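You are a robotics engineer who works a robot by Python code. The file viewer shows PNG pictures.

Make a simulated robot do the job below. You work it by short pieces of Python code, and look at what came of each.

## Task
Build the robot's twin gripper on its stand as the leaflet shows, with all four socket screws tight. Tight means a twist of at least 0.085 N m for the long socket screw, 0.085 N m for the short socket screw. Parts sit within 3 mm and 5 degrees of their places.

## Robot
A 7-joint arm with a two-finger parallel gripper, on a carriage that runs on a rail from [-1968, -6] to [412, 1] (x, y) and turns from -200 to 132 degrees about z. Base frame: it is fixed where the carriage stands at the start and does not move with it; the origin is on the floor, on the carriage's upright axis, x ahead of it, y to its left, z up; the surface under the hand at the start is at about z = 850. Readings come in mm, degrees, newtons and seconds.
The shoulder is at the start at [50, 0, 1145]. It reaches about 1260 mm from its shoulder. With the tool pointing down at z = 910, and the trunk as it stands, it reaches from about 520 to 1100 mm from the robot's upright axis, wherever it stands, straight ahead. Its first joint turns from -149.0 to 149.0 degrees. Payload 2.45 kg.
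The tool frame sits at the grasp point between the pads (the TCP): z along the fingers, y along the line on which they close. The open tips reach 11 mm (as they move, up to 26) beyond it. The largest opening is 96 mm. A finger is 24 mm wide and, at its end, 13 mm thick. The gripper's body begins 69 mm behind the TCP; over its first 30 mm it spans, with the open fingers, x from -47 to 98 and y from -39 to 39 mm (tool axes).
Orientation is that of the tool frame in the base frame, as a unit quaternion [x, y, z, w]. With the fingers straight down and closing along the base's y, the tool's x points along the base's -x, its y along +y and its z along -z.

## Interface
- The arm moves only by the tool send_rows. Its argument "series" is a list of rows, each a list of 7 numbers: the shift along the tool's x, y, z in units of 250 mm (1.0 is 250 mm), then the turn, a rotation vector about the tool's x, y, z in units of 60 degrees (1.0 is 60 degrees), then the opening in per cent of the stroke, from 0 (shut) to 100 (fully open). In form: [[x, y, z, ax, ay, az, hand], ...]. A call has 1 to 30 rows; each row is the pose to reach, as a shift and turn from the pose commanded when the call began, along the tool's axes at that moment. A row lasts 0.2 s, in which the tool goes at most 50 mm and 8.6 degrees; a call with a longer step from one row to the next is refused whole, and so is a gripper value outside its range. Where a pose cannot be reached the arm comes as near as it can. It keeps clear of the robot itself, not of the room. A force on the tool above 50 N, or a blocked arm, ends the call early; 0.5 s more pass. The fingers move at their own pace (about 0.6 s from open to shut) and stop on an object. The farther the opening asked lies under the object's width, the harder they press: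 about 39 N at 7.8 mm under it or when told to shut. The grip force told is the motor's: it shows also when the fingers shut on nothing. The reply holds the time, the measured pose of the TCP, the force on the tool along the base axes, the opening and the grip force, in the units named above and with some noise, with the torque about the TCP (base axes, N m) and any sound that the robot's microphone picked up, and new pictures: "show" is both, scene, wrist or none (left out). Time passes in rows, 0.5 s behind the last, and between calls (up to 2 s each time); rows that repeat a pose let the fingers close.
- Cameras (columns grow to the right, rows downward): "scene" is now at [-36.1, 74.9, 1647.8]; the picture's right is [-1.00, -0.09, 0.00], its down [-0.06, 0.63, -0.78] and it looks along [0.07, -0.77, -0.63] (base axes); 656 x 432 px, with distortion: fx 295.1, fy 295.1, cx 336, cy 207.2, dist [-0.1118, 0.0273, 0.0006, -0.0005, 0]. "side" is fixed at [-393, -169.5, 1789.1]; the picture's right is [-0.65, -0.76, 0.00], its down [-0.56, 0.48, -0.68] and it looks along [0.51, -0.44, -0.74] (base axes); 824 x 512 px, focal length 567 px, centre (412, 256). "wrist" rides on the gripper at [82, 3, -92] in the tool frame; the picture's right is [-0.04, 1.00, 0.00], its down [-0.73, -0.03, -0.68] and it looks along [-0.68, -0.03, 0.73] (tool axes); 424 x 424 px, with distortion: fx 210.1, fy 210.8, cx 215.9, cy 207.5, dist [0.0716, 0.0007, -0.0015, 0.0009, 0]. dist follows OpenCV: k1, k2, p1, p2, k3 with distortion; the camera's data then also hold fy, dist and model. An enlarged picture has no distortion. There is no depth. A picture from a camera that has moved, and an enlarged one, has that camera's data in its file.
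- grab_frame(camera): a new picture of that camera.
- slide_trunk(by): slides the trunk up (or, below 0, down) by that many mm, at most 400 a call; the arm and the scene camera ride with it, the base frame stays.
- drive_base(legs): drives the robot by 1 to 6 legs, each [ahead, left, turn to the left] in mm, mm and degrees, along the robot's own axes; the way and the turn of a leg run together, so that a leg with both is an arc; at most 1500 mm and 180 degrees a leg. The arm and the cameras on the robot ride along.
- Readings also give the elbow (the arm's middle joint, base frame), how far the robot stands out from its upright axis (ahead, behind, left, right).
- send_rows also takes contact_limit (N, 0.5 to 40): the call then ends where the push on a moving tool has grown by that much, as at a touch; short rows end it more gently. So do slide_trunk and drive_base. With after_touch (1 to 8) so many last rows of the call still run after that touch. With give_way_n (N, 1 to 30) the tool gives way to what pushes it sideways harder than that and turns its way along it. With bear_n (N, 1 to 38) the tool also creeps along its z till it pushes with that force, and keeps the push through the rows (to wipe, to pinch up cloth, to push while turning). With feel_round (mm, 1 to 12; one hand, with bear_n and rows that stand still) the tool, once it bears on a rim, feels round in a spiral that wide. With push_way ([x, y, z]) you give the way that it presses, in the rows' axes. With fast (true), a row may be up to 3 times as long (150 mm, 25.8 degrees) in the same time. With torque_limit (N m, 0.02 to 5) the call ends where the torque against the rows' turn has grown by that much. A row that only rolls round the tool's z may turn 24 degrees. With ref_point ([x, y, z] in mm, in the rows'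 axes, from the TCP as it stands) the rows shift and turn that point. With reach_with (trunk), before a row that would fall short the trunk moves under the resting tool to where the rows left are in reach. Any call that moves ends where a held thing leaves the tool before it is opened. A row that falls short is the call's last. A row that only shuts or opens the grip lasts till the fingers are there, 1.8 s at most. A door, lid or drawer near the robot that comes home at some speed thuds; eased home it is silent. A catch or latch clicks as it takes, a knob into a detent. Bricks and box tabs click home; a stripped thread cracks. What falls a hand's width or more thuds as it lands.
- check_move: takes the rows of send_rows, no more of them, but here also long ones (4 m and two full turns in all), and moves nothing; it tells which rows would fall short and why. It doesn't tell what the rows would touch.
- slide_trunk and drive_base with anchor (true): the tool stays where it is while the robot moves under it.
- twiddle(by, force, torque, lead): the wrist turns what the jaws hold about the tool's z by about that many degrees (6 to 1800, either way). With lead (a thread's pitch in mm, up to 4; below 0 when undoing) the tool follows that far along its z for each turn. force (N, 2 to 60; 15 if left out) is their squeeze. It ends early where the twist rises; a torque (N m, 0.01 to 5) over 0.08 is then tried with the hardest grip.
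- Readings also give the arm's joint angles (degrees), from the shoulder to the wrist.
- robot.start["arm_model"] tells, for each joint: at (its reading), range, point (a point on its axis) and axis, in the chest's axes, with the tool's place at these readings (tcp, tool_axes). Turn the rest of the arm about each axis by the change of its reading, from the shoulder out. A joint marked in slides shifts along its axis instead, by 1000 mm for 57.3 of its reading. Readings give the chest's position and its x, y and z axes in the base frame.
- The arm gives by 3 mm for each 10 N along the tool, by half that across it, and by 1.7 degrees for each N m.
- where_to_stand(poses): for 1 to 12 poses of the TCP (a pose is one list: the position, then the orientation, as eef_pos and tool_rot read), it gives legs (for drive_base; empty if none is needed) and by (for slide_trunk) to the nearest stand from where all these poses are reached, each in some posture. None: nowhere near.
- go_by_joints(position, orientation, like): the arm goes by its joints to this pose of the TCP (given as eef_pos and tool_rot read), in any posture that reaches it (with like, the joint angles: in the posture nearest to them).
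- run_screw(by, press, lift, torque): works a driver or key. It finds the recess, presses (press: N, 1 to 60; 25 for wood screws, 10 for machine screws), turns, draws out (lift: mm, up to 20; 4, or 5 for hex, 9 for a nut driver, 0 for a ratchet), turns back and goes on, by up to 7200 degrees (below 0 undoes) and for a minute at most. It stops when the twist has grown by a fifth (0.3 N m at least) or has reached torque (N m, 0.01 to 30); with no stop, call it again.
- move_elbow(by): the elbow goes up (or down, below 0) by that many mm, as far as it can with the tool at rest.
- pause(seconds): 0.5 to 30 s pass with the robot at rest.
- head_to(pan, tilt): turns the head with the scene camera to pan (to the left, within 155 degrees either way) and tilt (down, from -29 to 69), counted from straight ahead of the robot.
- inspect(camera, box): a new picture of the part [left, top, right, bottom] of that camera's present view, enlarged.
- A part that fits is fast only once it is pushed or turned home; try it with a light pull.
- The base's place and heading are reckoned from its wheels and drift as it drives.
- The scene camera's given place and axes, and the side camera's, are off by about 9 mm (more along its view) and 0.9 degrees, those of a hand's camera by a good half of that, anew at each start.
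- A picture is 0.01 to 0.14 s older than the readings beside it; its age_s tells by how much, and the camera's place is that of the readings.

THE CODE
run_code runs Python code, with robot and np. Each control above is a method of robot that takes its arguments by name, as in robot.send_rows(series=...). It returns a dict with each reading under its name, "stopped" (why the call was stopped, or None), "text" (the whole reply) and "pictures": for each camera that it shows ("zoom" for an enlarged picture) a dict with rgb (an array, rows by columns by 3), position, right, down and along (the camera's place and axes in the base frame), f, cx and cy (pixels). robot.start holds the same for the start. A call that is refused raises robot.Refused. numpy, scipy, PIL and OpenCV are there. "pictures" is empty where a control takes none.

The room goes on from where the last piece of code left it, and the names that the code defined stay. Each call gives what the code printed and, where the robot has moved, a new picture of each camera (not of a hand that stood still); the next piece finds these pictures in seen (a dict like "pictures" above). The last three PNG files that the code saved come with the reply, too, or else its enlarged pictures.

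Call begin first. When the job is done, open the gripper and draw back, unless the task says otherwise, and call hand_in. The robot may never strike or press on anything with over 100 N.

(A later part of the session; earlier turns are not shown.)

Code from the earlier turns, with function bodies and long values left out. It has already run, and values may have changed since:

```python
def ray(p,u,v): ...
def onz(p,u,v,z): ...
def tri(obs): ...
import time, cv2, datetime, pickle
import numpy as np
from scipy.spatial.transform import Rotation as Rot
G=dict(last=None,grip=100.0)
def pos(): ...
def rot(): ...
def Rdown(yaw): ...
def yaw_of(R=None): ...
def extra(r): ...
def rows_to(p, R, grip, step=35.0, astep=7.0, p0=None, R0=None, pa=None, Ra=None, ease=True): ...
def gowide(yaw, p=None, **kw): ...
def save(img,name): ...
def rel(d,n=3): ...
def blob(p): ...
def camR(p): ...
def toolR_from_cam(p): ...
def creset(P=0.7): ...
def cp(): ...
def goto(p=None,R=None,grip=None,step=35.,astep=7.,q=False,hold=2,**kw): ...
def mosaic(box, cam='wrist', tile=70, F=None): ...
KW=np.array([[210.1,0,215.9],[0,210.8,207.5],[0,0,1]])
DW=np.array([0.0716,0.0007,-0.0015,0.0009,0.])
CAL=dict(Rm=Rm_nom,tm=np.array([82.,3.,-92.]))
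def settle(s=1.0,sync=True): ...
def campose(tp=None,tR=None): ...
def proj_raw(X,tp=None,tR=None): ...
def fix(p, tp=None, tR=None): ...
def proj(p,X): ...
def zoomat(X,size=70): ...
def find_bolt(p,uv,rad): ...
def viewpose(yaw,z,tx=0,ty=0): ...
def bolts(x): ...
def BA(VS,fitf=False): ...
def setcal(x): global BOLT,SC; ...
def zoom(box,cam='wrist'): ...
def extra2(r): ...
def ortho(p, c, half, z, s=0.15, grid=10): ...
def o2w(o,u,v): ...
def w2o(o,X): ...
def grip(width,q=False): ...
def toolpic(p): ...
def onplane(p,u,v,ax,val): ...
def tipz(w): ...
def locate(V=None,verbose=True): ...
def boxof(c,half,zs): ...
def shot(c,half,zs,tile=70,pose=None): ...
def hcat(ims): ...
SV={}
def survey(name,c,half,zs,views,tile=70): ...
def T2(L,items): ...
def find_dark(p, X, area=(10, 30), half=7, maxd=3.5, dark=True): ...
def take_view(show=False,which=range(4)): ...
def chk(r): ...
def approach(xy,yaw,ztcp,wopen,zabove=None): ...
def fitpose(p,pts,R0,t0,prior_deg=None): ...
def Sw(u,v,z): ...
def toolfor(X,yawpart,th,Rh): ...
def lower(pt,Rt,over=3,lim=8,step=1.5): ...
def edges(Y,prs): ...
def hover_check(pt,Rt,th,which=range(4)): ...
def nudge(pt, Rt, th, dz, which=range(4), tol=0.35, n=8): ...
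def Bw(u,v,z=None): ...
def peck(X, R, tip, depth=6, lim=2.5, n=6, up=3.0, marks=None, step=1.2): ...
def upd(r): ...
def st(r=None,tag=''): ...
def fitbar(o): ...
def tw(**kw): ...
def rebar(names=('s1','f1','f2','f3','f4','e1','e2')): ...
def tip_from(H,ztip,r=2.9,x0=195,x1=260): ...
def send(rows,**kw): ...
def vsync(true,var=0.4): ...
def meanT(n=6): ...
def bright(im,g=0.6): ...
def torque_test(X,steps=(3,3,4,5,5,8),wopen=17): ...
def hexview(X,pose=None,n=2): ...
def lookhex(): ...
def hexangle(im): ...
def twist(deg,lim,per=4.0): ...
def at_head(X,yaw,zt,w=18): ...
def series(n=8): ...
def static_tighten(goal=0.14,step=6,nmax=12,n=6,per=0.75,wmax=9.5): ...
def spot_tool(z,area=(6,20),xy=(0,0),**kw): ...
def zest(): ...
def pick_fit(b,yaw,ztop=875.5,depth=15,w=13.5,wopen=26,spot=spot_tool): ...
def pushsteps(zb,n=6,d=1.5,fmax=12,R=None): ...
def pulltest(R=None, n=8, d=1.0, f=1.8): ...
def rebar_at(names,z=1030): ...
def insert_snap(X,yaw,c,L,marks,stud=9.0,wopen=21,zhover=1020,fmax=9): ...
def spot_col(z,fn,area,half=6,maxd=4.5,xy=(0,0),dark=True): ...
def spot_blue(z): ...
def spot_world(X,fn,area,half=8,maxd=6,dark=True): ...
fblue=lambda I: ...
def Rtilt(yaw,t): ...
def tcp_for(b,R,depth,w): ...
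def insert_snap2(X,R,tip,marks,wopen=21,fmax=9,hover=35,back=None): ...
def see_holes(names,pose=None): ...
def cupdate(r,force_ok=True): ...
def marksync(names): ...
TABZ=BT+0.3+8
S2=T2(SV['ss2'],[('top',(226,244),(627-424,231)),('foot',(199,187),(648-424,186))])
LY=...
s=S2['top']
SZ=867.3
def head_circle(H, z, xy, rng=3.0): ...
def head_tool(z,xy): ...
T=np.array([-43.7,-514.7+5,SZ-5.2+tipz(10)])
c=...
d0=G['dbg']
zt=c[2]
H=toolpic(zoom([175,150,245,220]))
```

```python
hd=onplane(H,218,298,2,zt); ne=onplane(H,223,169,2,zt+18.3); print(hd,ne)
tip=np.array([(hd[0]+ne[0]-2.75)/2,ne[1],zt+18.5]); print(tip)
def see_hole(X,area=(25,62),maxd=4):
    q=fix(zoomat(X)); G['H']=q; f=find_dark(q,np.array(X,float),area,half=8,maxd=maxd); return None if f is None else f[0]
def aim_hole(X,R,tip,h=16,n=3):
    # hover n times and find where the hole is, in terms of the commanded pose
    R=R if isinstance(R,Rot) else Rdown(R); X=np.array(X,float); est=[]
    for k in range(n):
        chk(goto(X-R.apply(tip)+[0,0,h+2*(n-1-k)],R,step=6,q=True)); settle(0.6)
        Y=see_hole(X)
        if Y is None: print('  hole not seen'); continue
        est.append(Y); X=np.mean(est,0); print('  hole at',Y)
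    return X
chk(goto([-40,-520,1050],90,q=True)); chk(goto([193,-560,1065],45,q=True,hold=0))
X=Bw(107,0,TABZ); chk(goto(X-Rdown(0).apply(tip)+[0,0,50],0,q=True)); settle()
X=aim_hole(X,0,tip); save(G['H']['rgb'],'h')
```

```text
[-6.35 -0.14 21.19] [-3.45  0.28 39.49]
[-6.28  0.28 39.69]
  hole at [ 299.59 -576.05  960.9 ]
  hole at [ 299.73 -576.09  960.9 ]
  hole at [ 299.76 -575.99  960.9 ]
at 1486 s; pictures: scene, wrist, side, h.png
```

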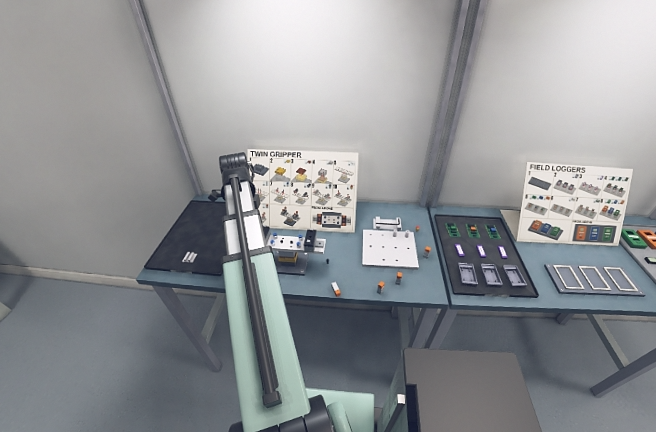

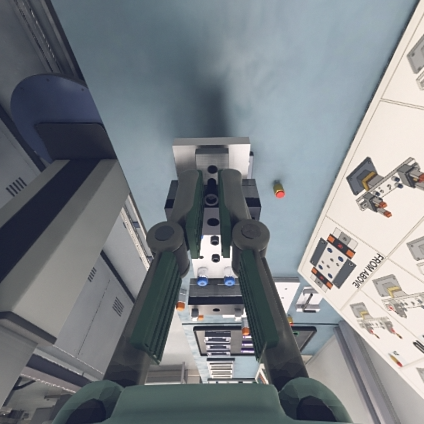

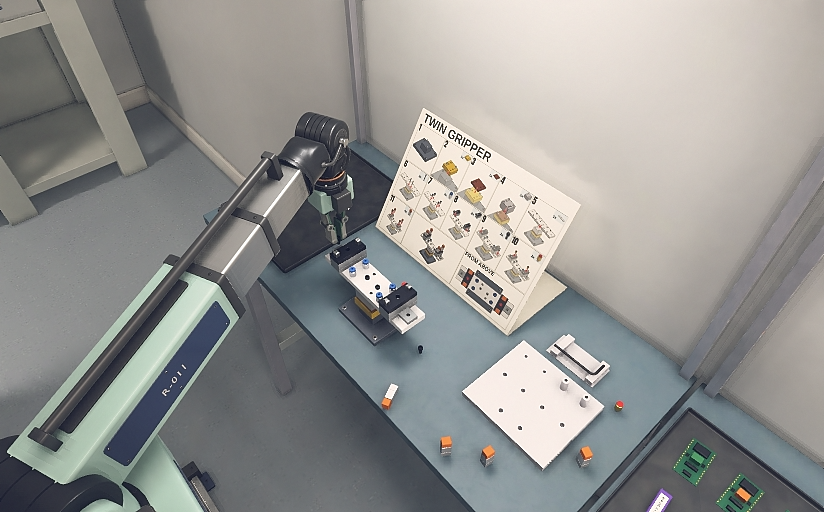

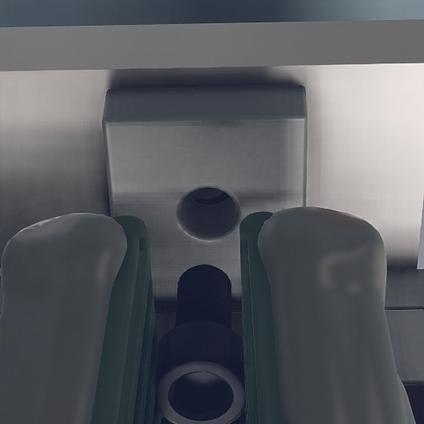

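```python
ok=peck(X,0,tip,depth=6,lim=2.5); assert ok
base=X-Rdown(0).apply(tip)
r=goto(base-[0,0,11.5],0,step=1,contact_limit=2.5); r=settle(0.6,sync=False); print('depth',base[2]-pos()[2],r['mean force'])
H=toolpic(zoom([175,150,245,220])); save(bright(H['rgb'],0.7),'h')
p=zoom([310,220,380,285],'side'); save(p['rgb'],'s0')
```

```text
peck 0 dz -5.2 xy [ 0.53 -0.44] F [0.1, 1.3, 0.5]
   >> stopped in row 8: contact
STOP t 1492.8 p [ 306.7 -575.6  991.8] yaw 0.00 zax [0.002, 0.0, -1.0] F [0.9, -0.2, 0.4] T [-0.01, 0.01, -0.01] w 9.6 gf 39.1
depth 8.789565673090806 [-0.09, 0.2, 0.66]
at 1493 s; pictures: scene, wrist, side, h.png, s0.png
```

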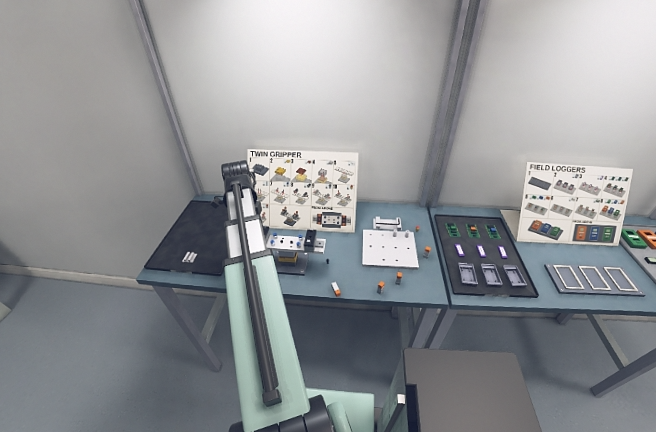

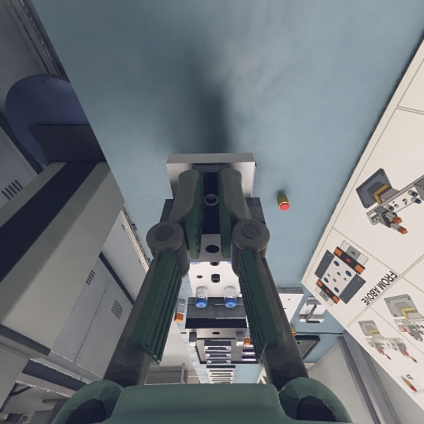

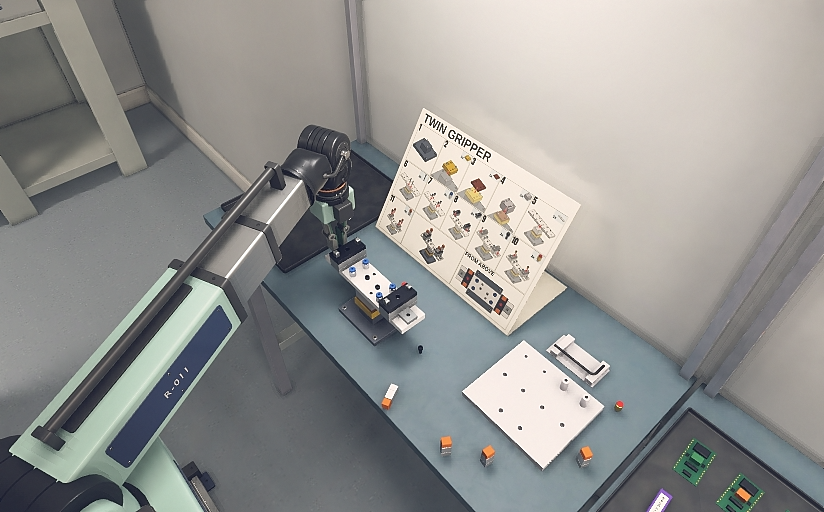

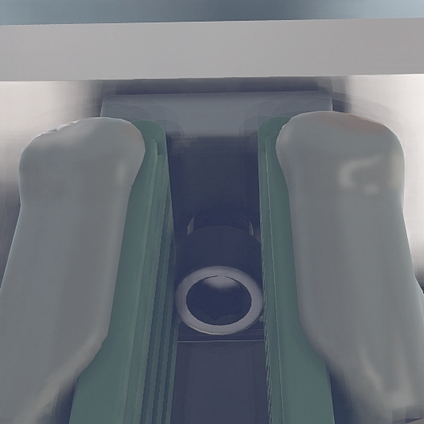

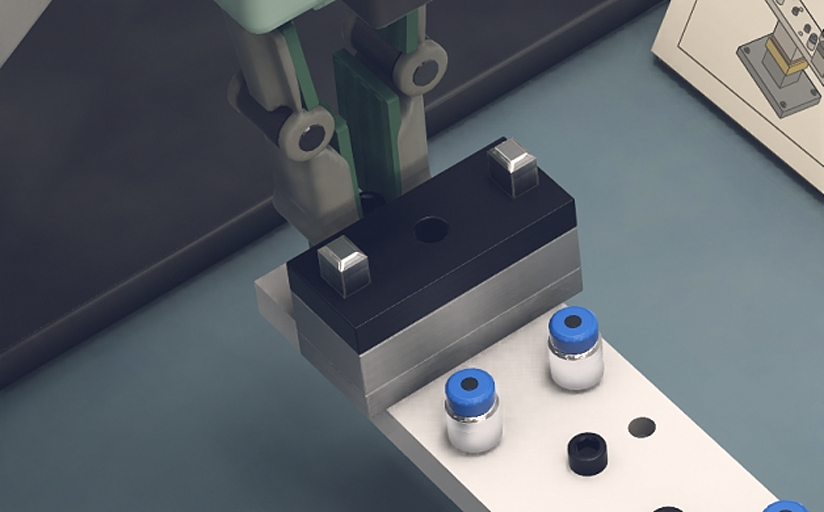

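```python
grip(14)
H=toolpic(zoom([140,150,280,290])); im=bright(H['rgb'],0.7).astype(np.uint8).copy()
im=cv2.resize(im,None,fx=2,fy=2,interpolation=cv2.INTER_CUBIC)
for z in (26,16,6,-4,-14):
    for y in (7,12,17,22,27):
        for sg in (-1,1):
            u,v=proj(H,[11,sg*y,z])[0]*2+0.5; cv2.circle(im,(int(u),int(v)),2,(255,0,0),-1)
save(im,'h')
```

```text
(cmd/meas differ [-1.8 -0.2  2.5] [-1.7 -0.2  2.5] )
grip t 1496.4 p [ 305.  -575.8  994.3] yaw 0.00 zax [0.002, 0.0, -1.0] F [0.0, -0.1, 1.0] T [0.0, 0.01, 0.03] w 13.7 gf 0.2
at 1496 s; pictures: scene, wrist, side, h.png
```

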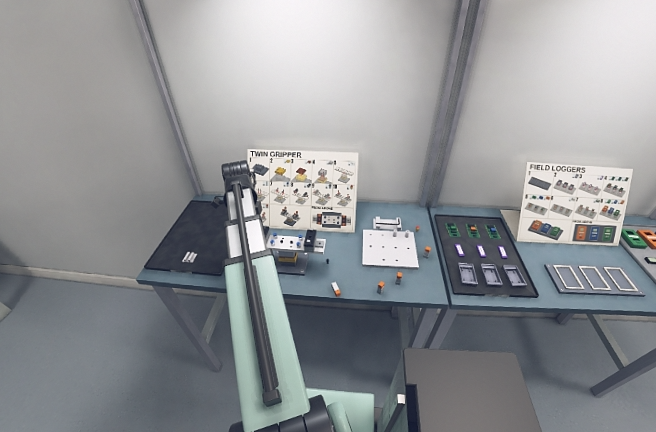

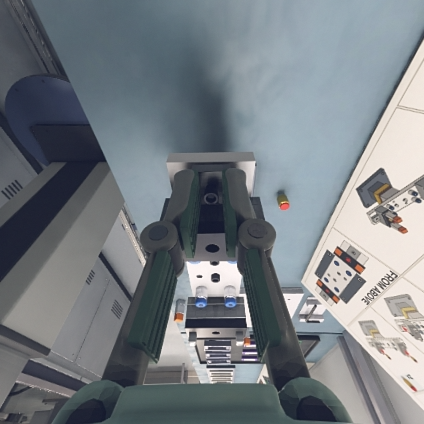

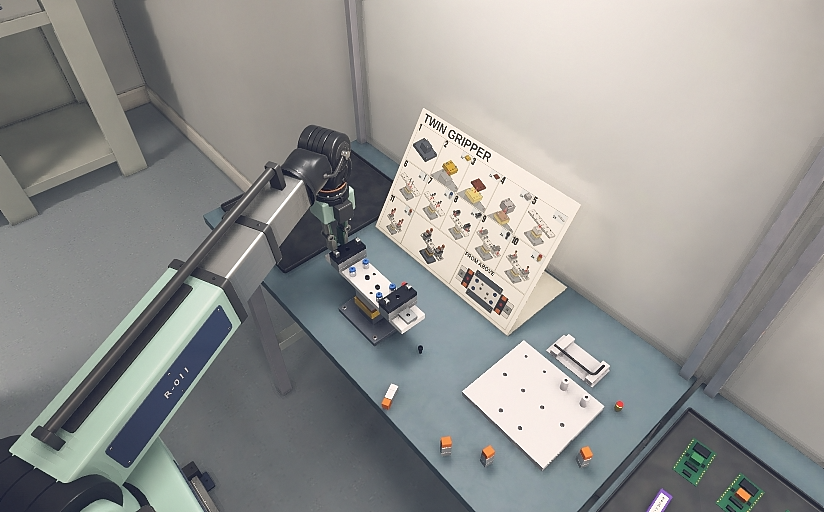

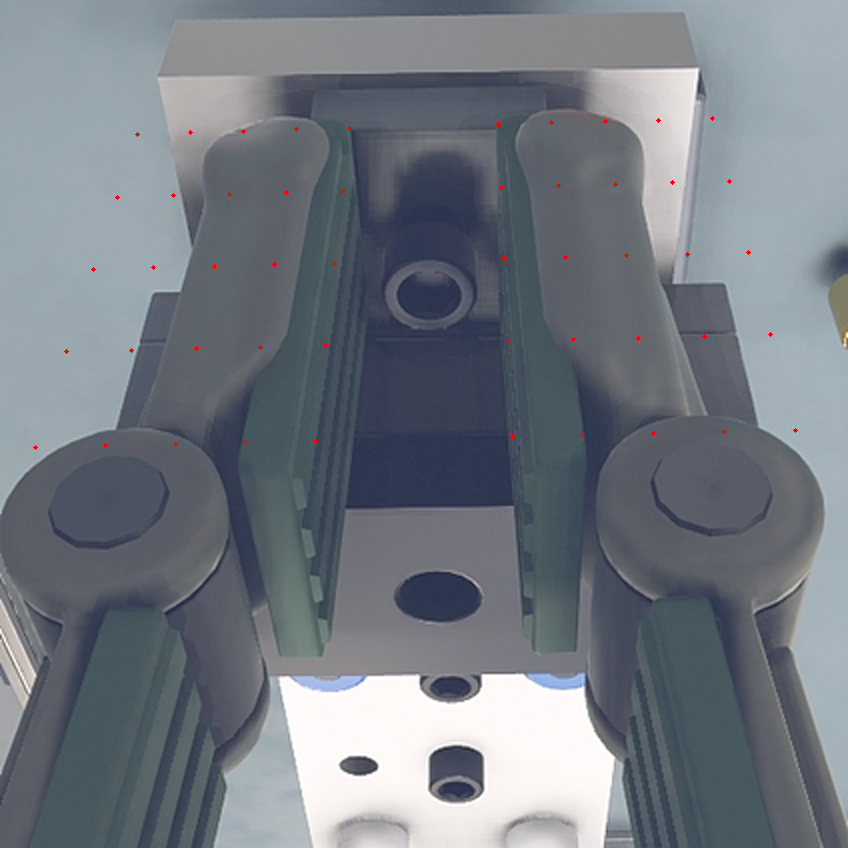

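```python
def arc_rows(S,yaw_a,yaw_b,d,za,zb,g,per=7.5,hold=2):
    n=max(1,int(np.ceil(abs(yaw_b-yaw_a)/per))); rows=[]
    for k in range(1,n+1):
        t=k/n; R=Rdown(yaw_a+(yaw_b-yaw_a)*t); p=np.r_[S[:2],za+(zb-za)*t]+R.apply([d,0,0])
        rows.append([float(x) for x in (*(G['CR'].inv().apply(p-G['Cp'])/250.),*(np.degrees((G['CR'].inv()*R).as_rotvec())/60.),g)])
    return rows+[rows[-1]]*hold
def stroke(S,y0,d=7.5,amp=26,z=988.6,wo=12.5,per=7.5,lim=0.3,first=None):
    # go (open) to y0+amp, close, turn to y0-amp, open
    ya=(yaw_of(G['CR'])-y0+180)%360-180+y0
    r=chk(send(arc_rows(S,ya,y0+amp,d,cp()[2],z,wo/.96,hold=3),contact_limit=6) if first else send(arc_rows(S,ya,y0+amp,d,cp()[2],z,wo/.96,hold=3)))
    F1=r['mean force']
    r=send([[0,0,0,0,0,0,0]]); w1=r['grip_width']
    r=send(arc_rows(S,y0+amp,y0-amp,d,z,z-0.25,0,per=per,hold=3),torque_limit=lim); stop=r['stopped']
    w2=r['grip_width']; F2=r.get('mean force',r['wrist_force']); T=r['wrist_torque']
    Tz=T[2]-np.cross(-rot().apply([d,0,0]),F2)[2]
    print('  open F',F1,'| w %.1f -> %.1f'%(w1,w2),'F',F2,'Tz %.2f'%Tz,'z %.1f'%pos()[2],'STOP' if stop else '')
    send([[0,0,0,0,0,0,wo/.96]])
    return stop,Tz
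c=head_tool(zest()-970.6,(-6,0)); S=(pos()+cp())/2+rot().apply(c); print(c,S,X)
S=(S+X)/2
chk(goto(np.r_[S[:2],989.5]+[7.5,0,0],0,step=2,contact_limit=3,grip=12.5/.96)); settle(0.5)
for k in range(6): stroke(S,0,first=(k==0))
H=toolpic(zoom([175,150,245,220])); save(bright(H['rgb'],0.7),'h')
p=zoom([310,220,380,285],'side'); save(p['rgb'],'s0')
```

```text
[-7.   -0.32 23.34] [ 298.29 -575.45  970.59] [ 299.69 -576.04  960.9 ]
 t 1498.0 p [ 306.5 -575.7  988.6] yaw 0.00 zax [0.002, 0.0, -1.0] F [-0.9, -0.1, 0.4] T [-0.01, 0.01, 0.01] w 13.1 gf 0.1
  open F [-0.18, 0.45, 0.07] | w 9.7 -> 9.7 F [3.4, -0.55, 0.58] Tz 7.49 z 987.4 
  open F [0.48, -0.19, 0.28] | w 9.5 -> 9.5 F [-2.33, 1.65, 0.08] Tz 3.39 z 988.1 
  open F [0.38, -0.01, 1.92] | w 9.4 -> 9.4 F [1.62, 0.22, 0.05] Tz 6.86 z 988.7 
  open F [0.37, -0.15, 1.35] | w 9.5 -> 9.5 F [2.57, 0.37, 0.15] Tz 11.03 z 987.9 
  open F [1.25, 0.85, 3.28] | w 10.1 -> 10.1 F [-1.26, -1.96, 0.2] Tz -17.18 z 987.6 
  open F [-0.01, -0.33, 0.43] | w 9.7 -> 9.7 F [1.4, -0.19, 0.21] Tz 3.34 z 988.9
at 1535 s; pictures: scene, wrist, side, h.png, s0.png
```

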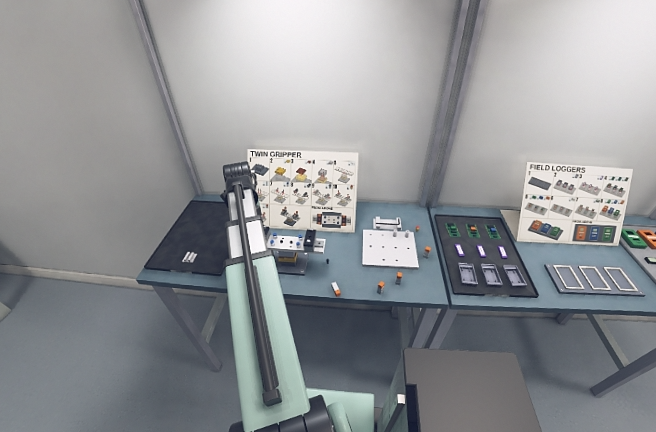

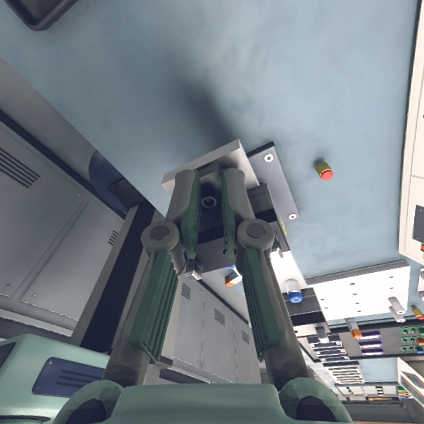

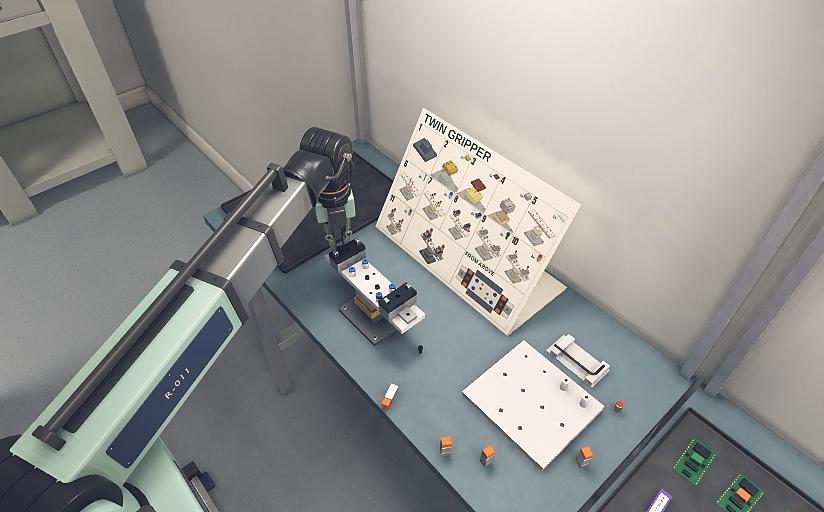

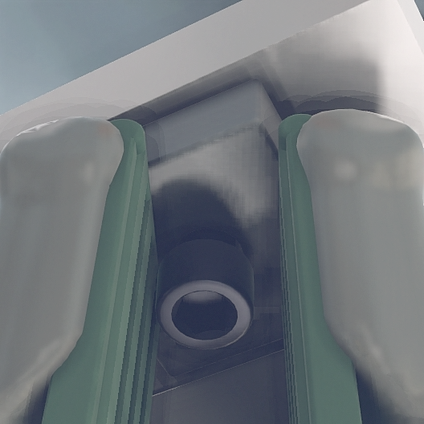

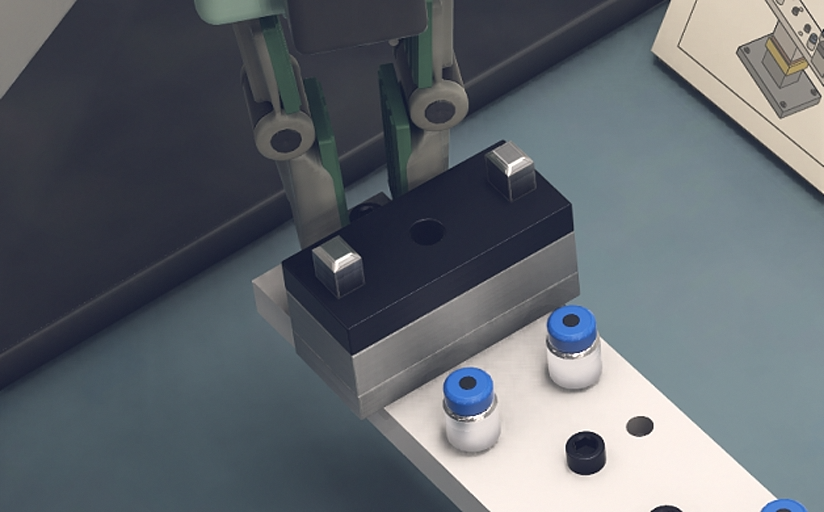

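```python
def stroke(S,y0,d=7.5,amp=26,z=988.9,wo=12.5,per=7.5,lim=0.3,first=None):
    ya=(yaw_of(G['CR'])-y0+180)%360-180+y0
    r=chk(send(arc_rows(S,ya,y0+amp,d,cp()[2],z,wo/.96,hold=3),contact_limit=6) if first else send(arc_rows(S,ya,y0+amp,d,cp()[2],z,wo/.96,hold=3)))
    F1=r['mean force']
    r=send([[0,0,0,0,0,0,0]]); w1=r['grip_width']
    r=send(arc_rows(S,y0+amp,y0-amp,d,z,z-0.25,0,per=per,hold=3),torque_limit=lim); stop=r['stopped']
    w2=r['grip_width']; F2=r.get('mean force',r['wrist_force']); T=r['wrist_torque']
    Tz=T[2]-np.cross(-rot().apply([d,0,0]),F2)[2]/1000
    print('  open F',F1,'| w %.1f -> %.1f'%(w1,w2),'F',F2,'Tz %.2f'%Tz,'z %.1f'%pos()[2],'STOP' if stop else '')
    send([[0,0,0,0,0,0,wo/.96]])
    return stop,Tz
def leave(S,y0,d=7.5):
    ya=(yaw_of(G['CR'])-y0+180)%360-180+y0
    chk(send(arc_rows(S,ya,y0,d,cp()[2],cp()[2]+1,G['grip'])))
    chk(goto(cp()+Rdown(y0).apply([3,0,0])+[0,0,25],y0,step=8,q=True))
def lowlook(S,y0):
    out=Rdown(y0).apply([1,0,0]); R=Rtilt(y0,-35)
    chk(goto(np.r_[S[:2],1015]+out*90,y0,grip=60/.96,q=True)); chk(goto(np.r_[S[:2],983]+out*75,R,q=True)); settle()
    q=fix(zoomat(np.r_[S[:2],965])); return q
leave(S,0)
q=lowlook(S,0); save(cv2.resize(bright(q['rgb'],0.7)[::-1,::-1].astype(np.uint8),None,fx=2,fy=2,interpolation=cv2.INTER_CUBIC),'h')
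```

```text
at 1543 s; pictures: scene, wrist, side, h.png
```

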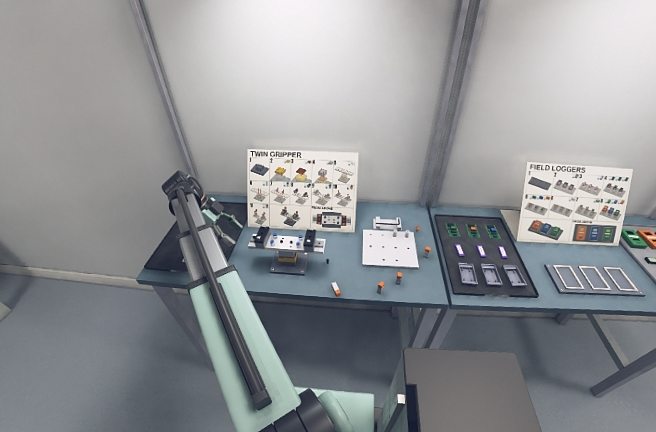

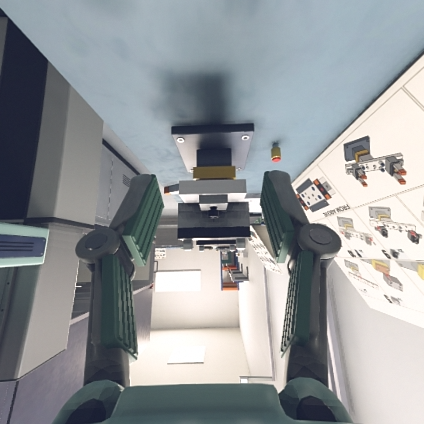

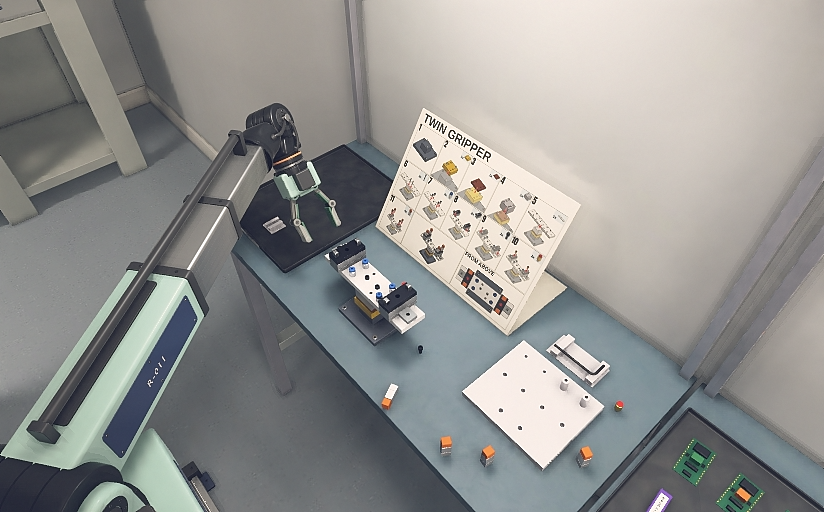

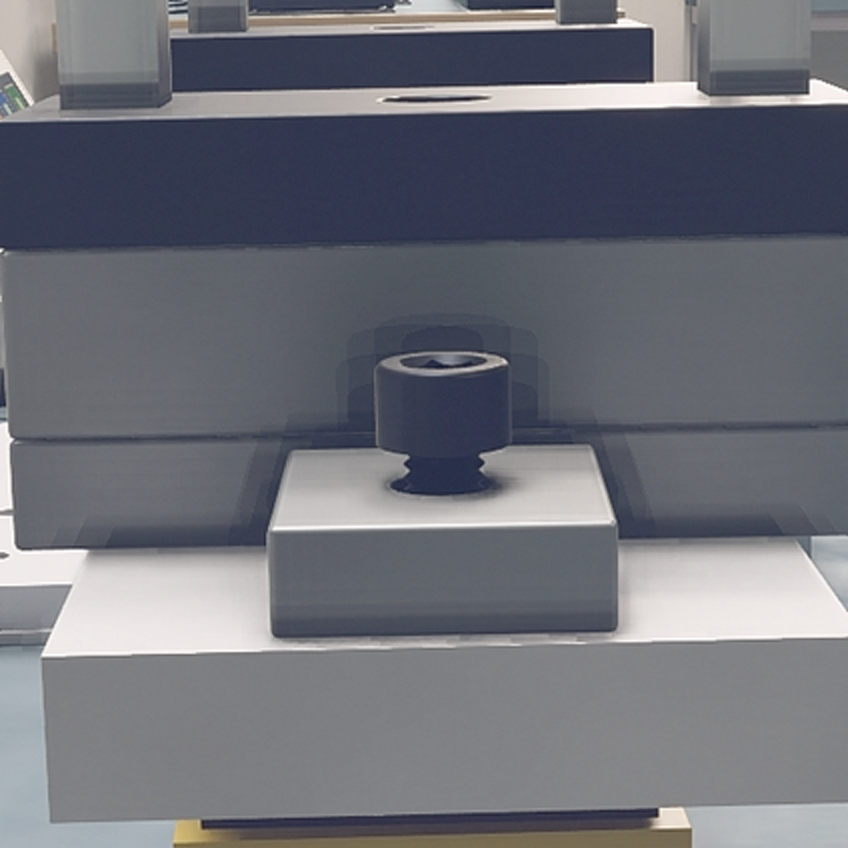

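```python
def enter(S,y0,htop,d=7.5,z=989.3):
    out=Rdown(y0).apply([1,0,0])
    chk(goto(np.r_[S[:2],1020]+out*40,y0,grip=16/.96,q=True)); chk(goto(np.r_[S[:2],1005]+out*d,y0,step=10,q=True)); settle(0.6)
    E=[]
    for zz in (1001,997):
        chk(goto(np.r_[S[:2],zz]+out*d,y0,step=3,q=True,contact_limit=3)); settle(0.6)
        c=head_tool(zest()-htop,(-d,0)); E.append((pos()+cp())/2+rot().apply(c)); print('  head at',E[-1])
    S=np.mean(E,0)
    chk(goto(np.r_[S[:2],z]+out*d,y0,step=2,contact_limit=3,grip=13/.96,q=True)); settle(0.5)
    return S
chk(goto(np.r_[S[:2],1015]+[90,0,0],0,q=True))
S=enter(S,0,969.7); d0=G['dbg']
Sgoal=np.array([299.6,-574.8])
for k in range(16):
    S[1]+=np.clip(Sgoal[1]-S[1],-0.4,0.4)
    stop,Tz=stroke(S,0,first=(k==0))
    if stop: break
print(S); save(d0,'h')
```

```text
head at [ 300.31 -575.07  969.67]
  head at [ 299.96 -575.67  969.67]
  open F [0.06, 0.17, -0.06] | w 9.6 -> 9.6 F [0.3, 0.08, 3.32] Tz 0.05 z 988.1 
  open F [-0.1, 0.1, 0.01] | w 10.1 -> 10.1 F [0.86, 0.3, 2.51] Tz 0.00 z 989.0 
  open F [0.36, 0.16, 0.14] | w 9.8 -> 9.8 F [0.58, 0.15, 0.21] Tz 0.00 z 988.1 
  open F [-0.25, 0.11, 0.15] | w 9.7 -> 9.7 F [2.06, -0.11, 0.01] Tz 0.01 z 988.1 
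  open F [-0.23, 0.05, 0.16] | w 9.6 -> 9.6 F [2.94, -0.04, 0.23] Tz 0.01 z 987.1 
  open F [-0.13, -0.12, -0.19] | w 9.8 -> 9.8 F [-1.19, 0.71, 0.24] Tz 0.04 z 988.4 
  open F [-0.21, 0.04, 0.14] | w 9.9 -> 9.9 F [0.66, -0.27, 0.1] Tz 0.01 z 988.7 
  (cmd/meas differ [2.52 0.91 1.5 ] [2.52 0.91 1.5 ] )
  open F [-0.18, -0.22, 0.23] | w 9.9 -> 9.0 F [3.98, -0.88, 7.16] Tz -0.01 z 990.1 
  open F [0.28, 0.84, 1.91] | w 9.9 -> 9.9 F [-1.02, -0.26, 0.24] Tz -0.02 z 986.5 
  open F [0.05, -0.21, -0.42] | w 9.7 -> 9.7 F [0.24, 0.44, -0.13] Tz 0.03 z 988.6 
  open F [-0.35, 0.0, 0.17] | w 9.8 -> 9.8 F [1.09, -0.37, 0.07] Tz 0.06 z 988.7 
  open F [0.04, 0.77, 0.04] | w 10.1 -> 10.1 F [1.31, -1.2, 2.98] Tz -0.00 z 987.6 
  open F [0.12, 0.03, 0.09] | w 9.7 -> 9.7 F [-0.14, 0.29, 0.22] Tz 0.03 z 988.6 
  open F [0.18, -0.04, -0.17] | w 9.5 -> 9.5 F [-1.57, 0.3, 0.04] Tz -0.02 z 988.1 
  open F [0.39, -0.03, -0.03] | w 8.8 -> 8.8 F [0.58, 0.03, 1.79] Tz 0.02 z 989.5 
  open F [0.47, -0.11, 0.13] | w 9.0 -> 9.0 F [1.7, -0.84, 2.9] Tz -0.00 z 989.3 
[ 300.14 -574.8   969.67]
at 1648 s; pictures: scene, wrist, side, h.png
```

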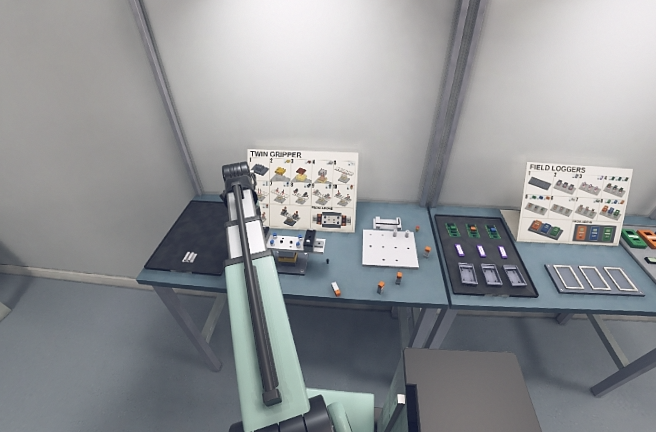

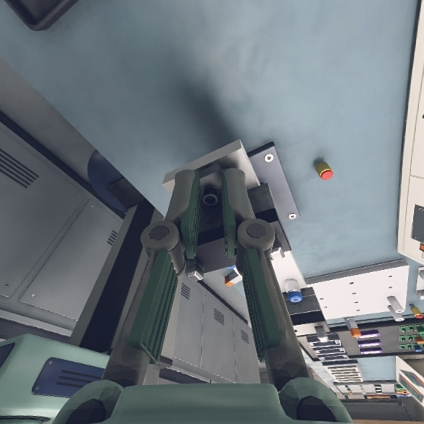

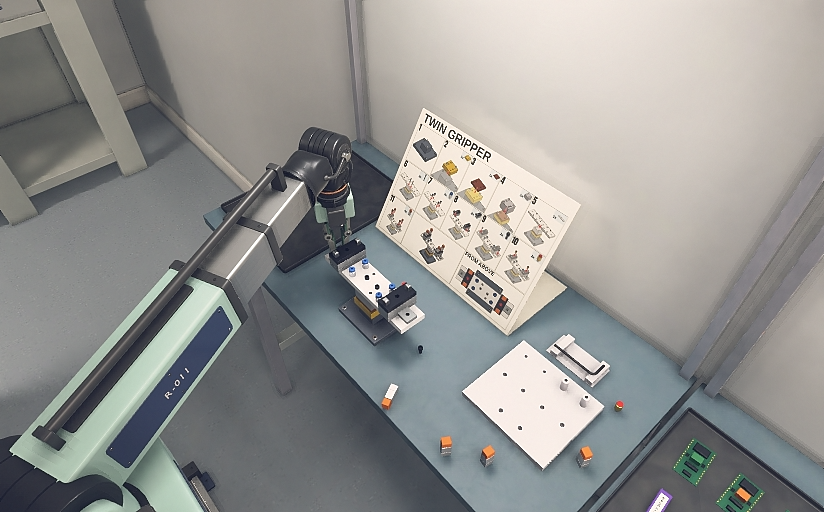

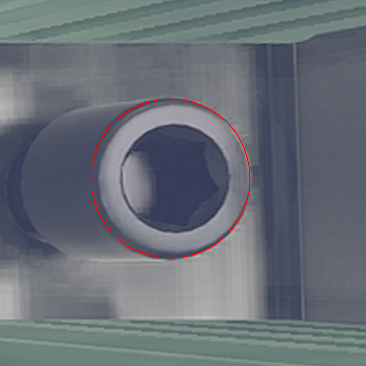

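```python
_cupdate=cupdate
def cupdate(r,force_ok=True):
    if G.get('freeze') and r['grasp_force']>5: G['lastmeas']=np.array(r['eef_pos']); return
    _cupdate(r)
G['freeze']=True
S[0]=299.9
for k in range(7):
    stop,Tz=stroke(S,0,per=4,z=988.8)
    if stop or Tz>0.11: break
```

```text
open F [-0.1, 0.62, -0.03] | w 9.0 -> 9.0 F [-1.06, 0.15, 2.32] Tz 0.03 z 988.6 
  open F [0.16, 0.06, -0.22] | w 8.8 -> 8.8 F [2.18, 0.95, 2.61] Tz -0.01 z 989.7 
  open F [0.29, 0.18, -0.05] | w 8.8 -> 8.8 F [1.93, -0.22, 2.87] Tz 0.00 z 989.6 
  open F [-0.05, 0.18, 0.0] | w 8.9 -> 8.9 F [-0.89, 0.8, -0.94] Tz 0.02 z 987.3 
  open F [-0.13, 0.34, -0.26] | w 8.9 -> 8.9 F [2.21, 1.13, 1.83] Tz 0.06 z 988.9 
  open F [0.33, 0.15, 0.01] | w 9.1 -> 9.1 F [-0.62, -1.55, -0.09] Tz 0.05 z 988.2 
  open F [0.04, -0.17, -0.09] | w 9.7 -> 10.0 F [-0.78, -0.23, 0.08] Tz 0.07 z 988.6
at 1698 s; pictures: scene, wrist, side
```

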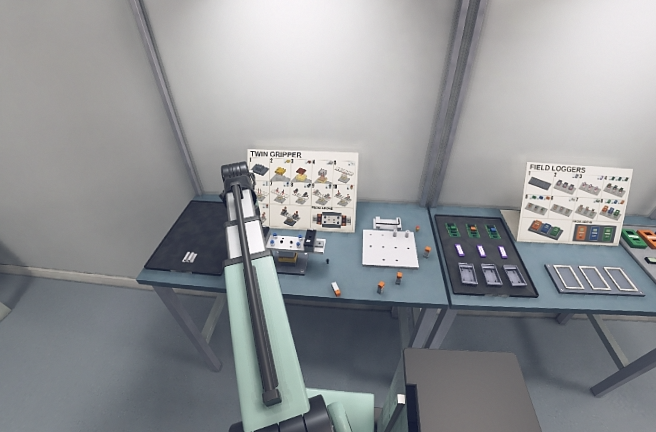

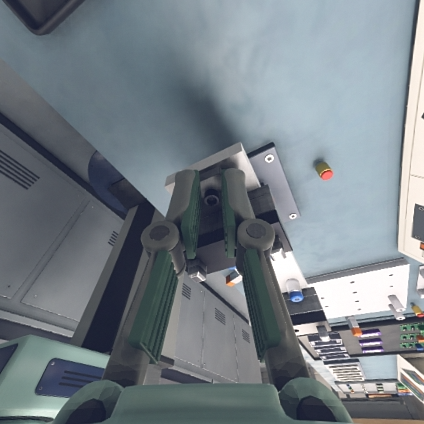

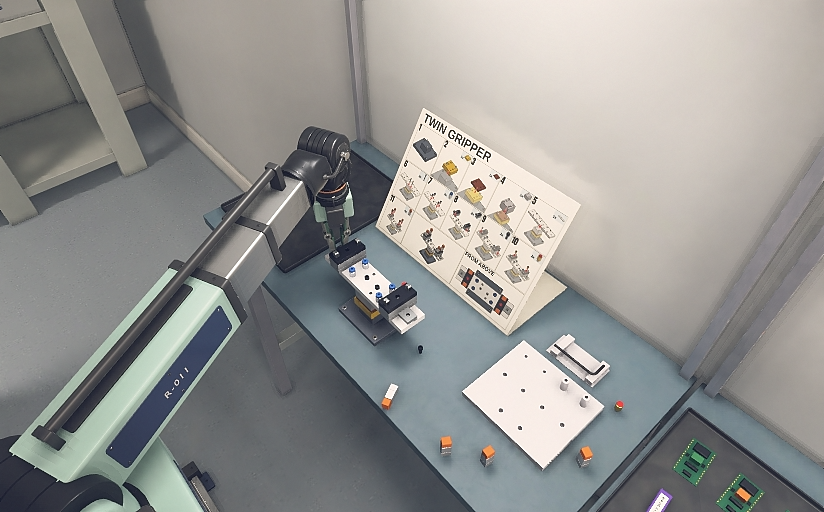

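```python
def static_stroke(S,y0,d=7.5,a0=26,a1=-26,z=988.6,wo=12.5,step=8.7,goal=0.145,n=5):
    ya=(yaw_of(G['CR'])-y0+180)%360-180+y0
    chk(send(arc_rows(S,ya,y0+a0,d,cp()[2],z,wo/.96,hold=3)))
    r=send([[0,0,0,0,0,0,0]]); print(' grip w',r['grip_width'])
    A=np.linspace(a0,a1,int(np.ceil((a0-a1)/step))+1); best=0
    for a,b in zip(A[:-1],A[1:]):
        r=chk(send(arc_rows(S,y0+a,y0+b,d,z,z,0,per=0.8,hold=2)))
        T=[];F=[]
        for i in range(n):
            r=upd(robot.pause(seconds=0.5)); T.append(r['wrist_torque'][2]); F.append(r['mean force'])
        F=np.mean(F,0); Tz=np.mean(T)-np.cross(-rot().apply([d,0,0]),F)[2]/1000; best=max(best,Tz)
        print('   at %.0f'%b,'Tz %.3f'%Tz,'w',r['grip_width'],'F',F)
        if Tz>=goal: break
    send([[0,0,0,0,0,0,wo/.96]]); return best
for k in range(3):
    T=static_stroke(S,0)
    if T>=0.145: break
```

```text
grip w 9.6
   at 17 Tz -0.026 w 8.9 F [ 0.96 -0.55  2.42]
   at 9 Tz 0.064 w 8.9 F [ 0.26 -1.02  2.99]
   at 0 Tz 0.054 w 8.9 F [ 0.06 -0.84 -0.03]
   at -9 Tz 0.047 w 8.9 F [ 2.58 -0.55  0.26]
   at -17 Tz 0.075 w 8.9 F [ 0.69 -2.03  2.66]
   at -26 Tz 0.071 w 9.4 F [-0.34 -0.55  0.26]
 grip w 9.6
   at 17 Tz 0.079 w 9.6 F [-2.35 -0.63 -0.03]
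   at 9 Tz 0.081 w 9.8 F [ 2.46 -0.81  2.9 ]
   at 0 Tz 0.074 w 9.8 F [ 2.72 -0.49  0.22]
   at -9 Tz 0.007 w 9.6 F [ 0.06 -0.38  0.11]
   at -17 Tz -0.014 w 9.3 F [ 0.61  0.04 -0.16]
   at -26 Tz -0.001 w 9.1 F [-0.29 -0.38 -0.09]
 grip w 9.2
   at 17 Tz 0.083 w 9.2 F [ 2.79 -1.15  0.03]
   at 9 Tz 0.062 w 9.6 F [ 0.04 -0.52  0.2 ]
   at 0 Tz 0.073 w 9.6 F [ 0.37 -0.61 -0.1 ]
   at -9 Tz 0.085 w 10.0 F [ 2.62 -0.58  0.24]
   at -17 Tz 0.080 w 10.0 F [ 0.75 -1.94  2.78]
   at -26 Tz -0.006 w 10.0 F [-0.53  0.02  0.02]
at 1803 s; pictures: scene, wrist, side
```

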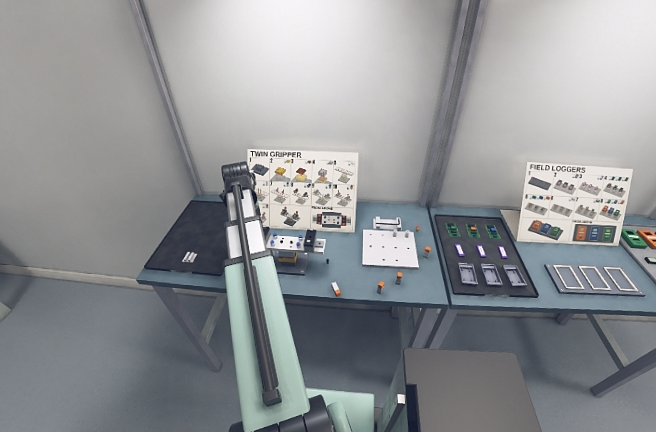

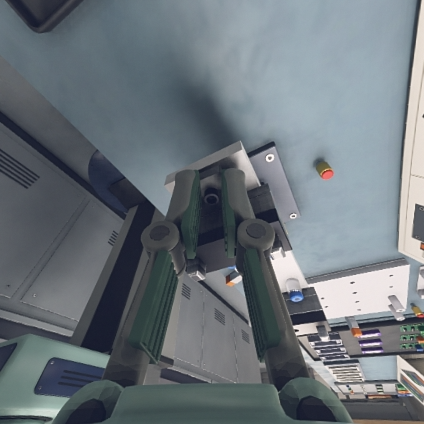

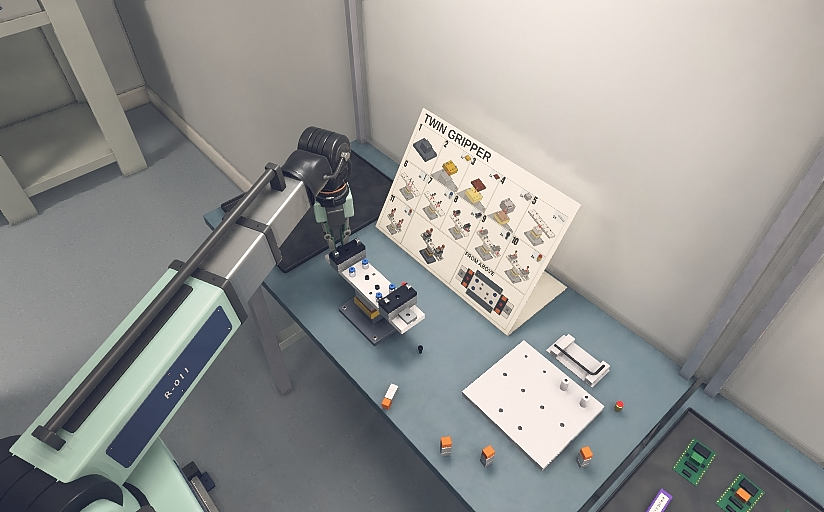

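```python
def lookhex1(S,y0,htop=966.9):
    out=Rdown(y0).apply([1,0,0])
    chk(goto(np.r_[S[:2],1030]-out*40,y0,grip=20/.96,q=True,step=15)); settle()
    X=np.r_[S[:2],htop]; q=fix(zoomat(X)); X2=head_circle(q,htop,X[:2]); print('head at',X2)
    ims=[ortho(qq,X2,7,htop,0.04)['rgb'].astype(float).mean(2) for qq in (q,fix(zoomat(X)))]
    im=np.mean(ims,0); c=im[100:250,100:250]; lo,hi=np.percentile(c,[1,99])
    g=((im-lo)/(hi*1.1-lo)).clip(0,1)**0.7*255; return np.dstack([g]*3),X2
leave(S,0); chk(goto(cp()+[0,0,16],0,q=True))
hx,X2=lookhex1(S,0); HS=[hx]; save(hx,'hex')
```

```text
head at [ 300.52 -574.52  966.9 ]
at 1809 s; pictures: scene, wrist, side, hex.png
```

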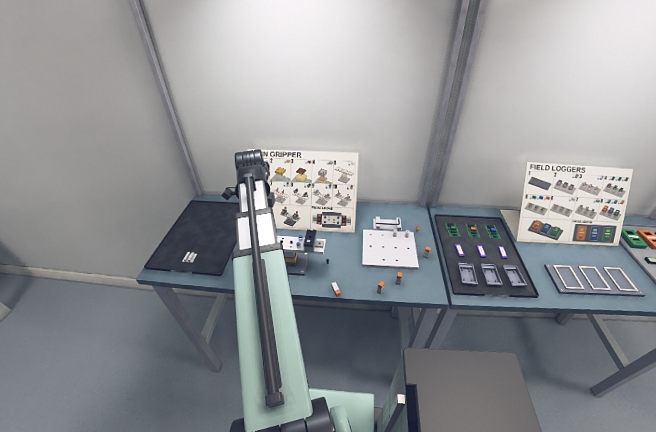

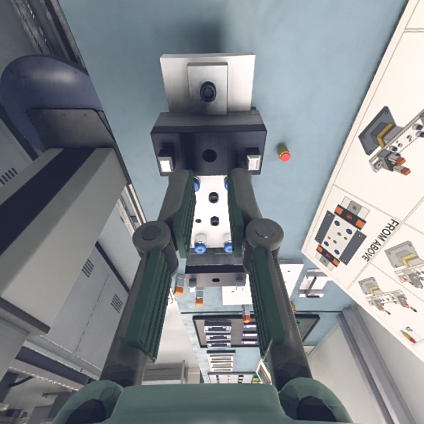

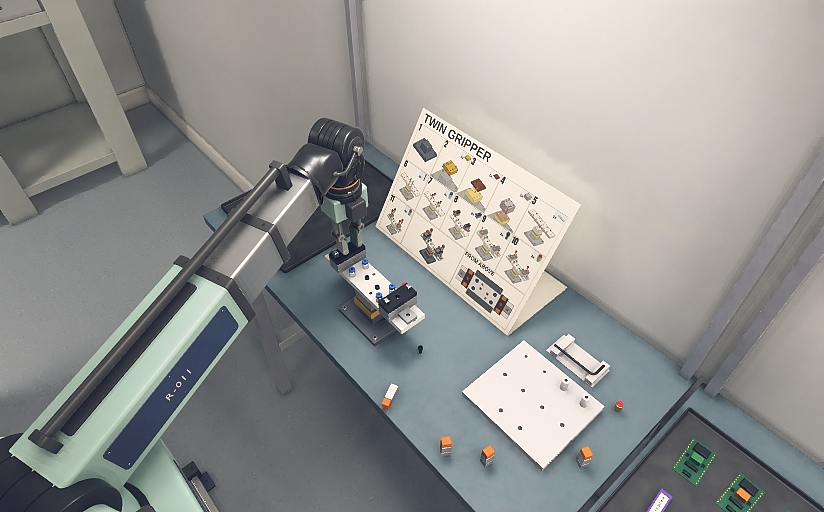

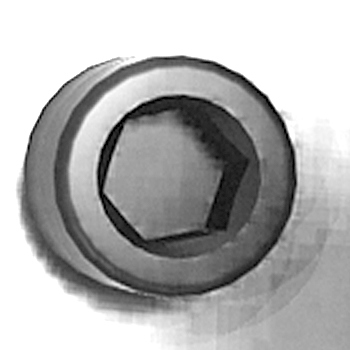

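```python
S=enter(np.array([300.0,-574.6,966.9]),0,966.9,d=4,z=988.6)
T=static_stroke(S,0,d=4,a0=13,a1=-14,z=988.2,step=4.5,goal=0.15)
leave(S,0,d=4); chk(goto(cp()+[0,0,16],0,q=True))
hx,X2=lookhex1(S,0); HS.append(hx); save(np.hstack(HS),'hex')
```

```text
head at [ 299.17 -574.79  966.91]
  head at [ 300.55 -574.58  966.91]
 grip w 8.7
   at 8 Tz 0.081 w 8.7 F [ 0.09 -0.8   2.61]
   at 4 Tz 0.093 w 8.7 F [ 2.56 -2.03  2.98]
   at -0 Tz 0.086 w 9.1 F [ 2.22 -0.48  2.9 ]
   at -5 Tz 0.101 w 9.1 F [ 0.82 -2.21  2.92]
   at -10 Tz 0.110 w 9.1 F [ 2.69 -0.98  2.62]
   at -14 Tz 0.087 w 9.1 F [ 0.81 -0.54  0.07]
head at [ 300.24 -574.77  966.9 ]
at 1854 s; pictures: scene, wrist, side, hex.png
```

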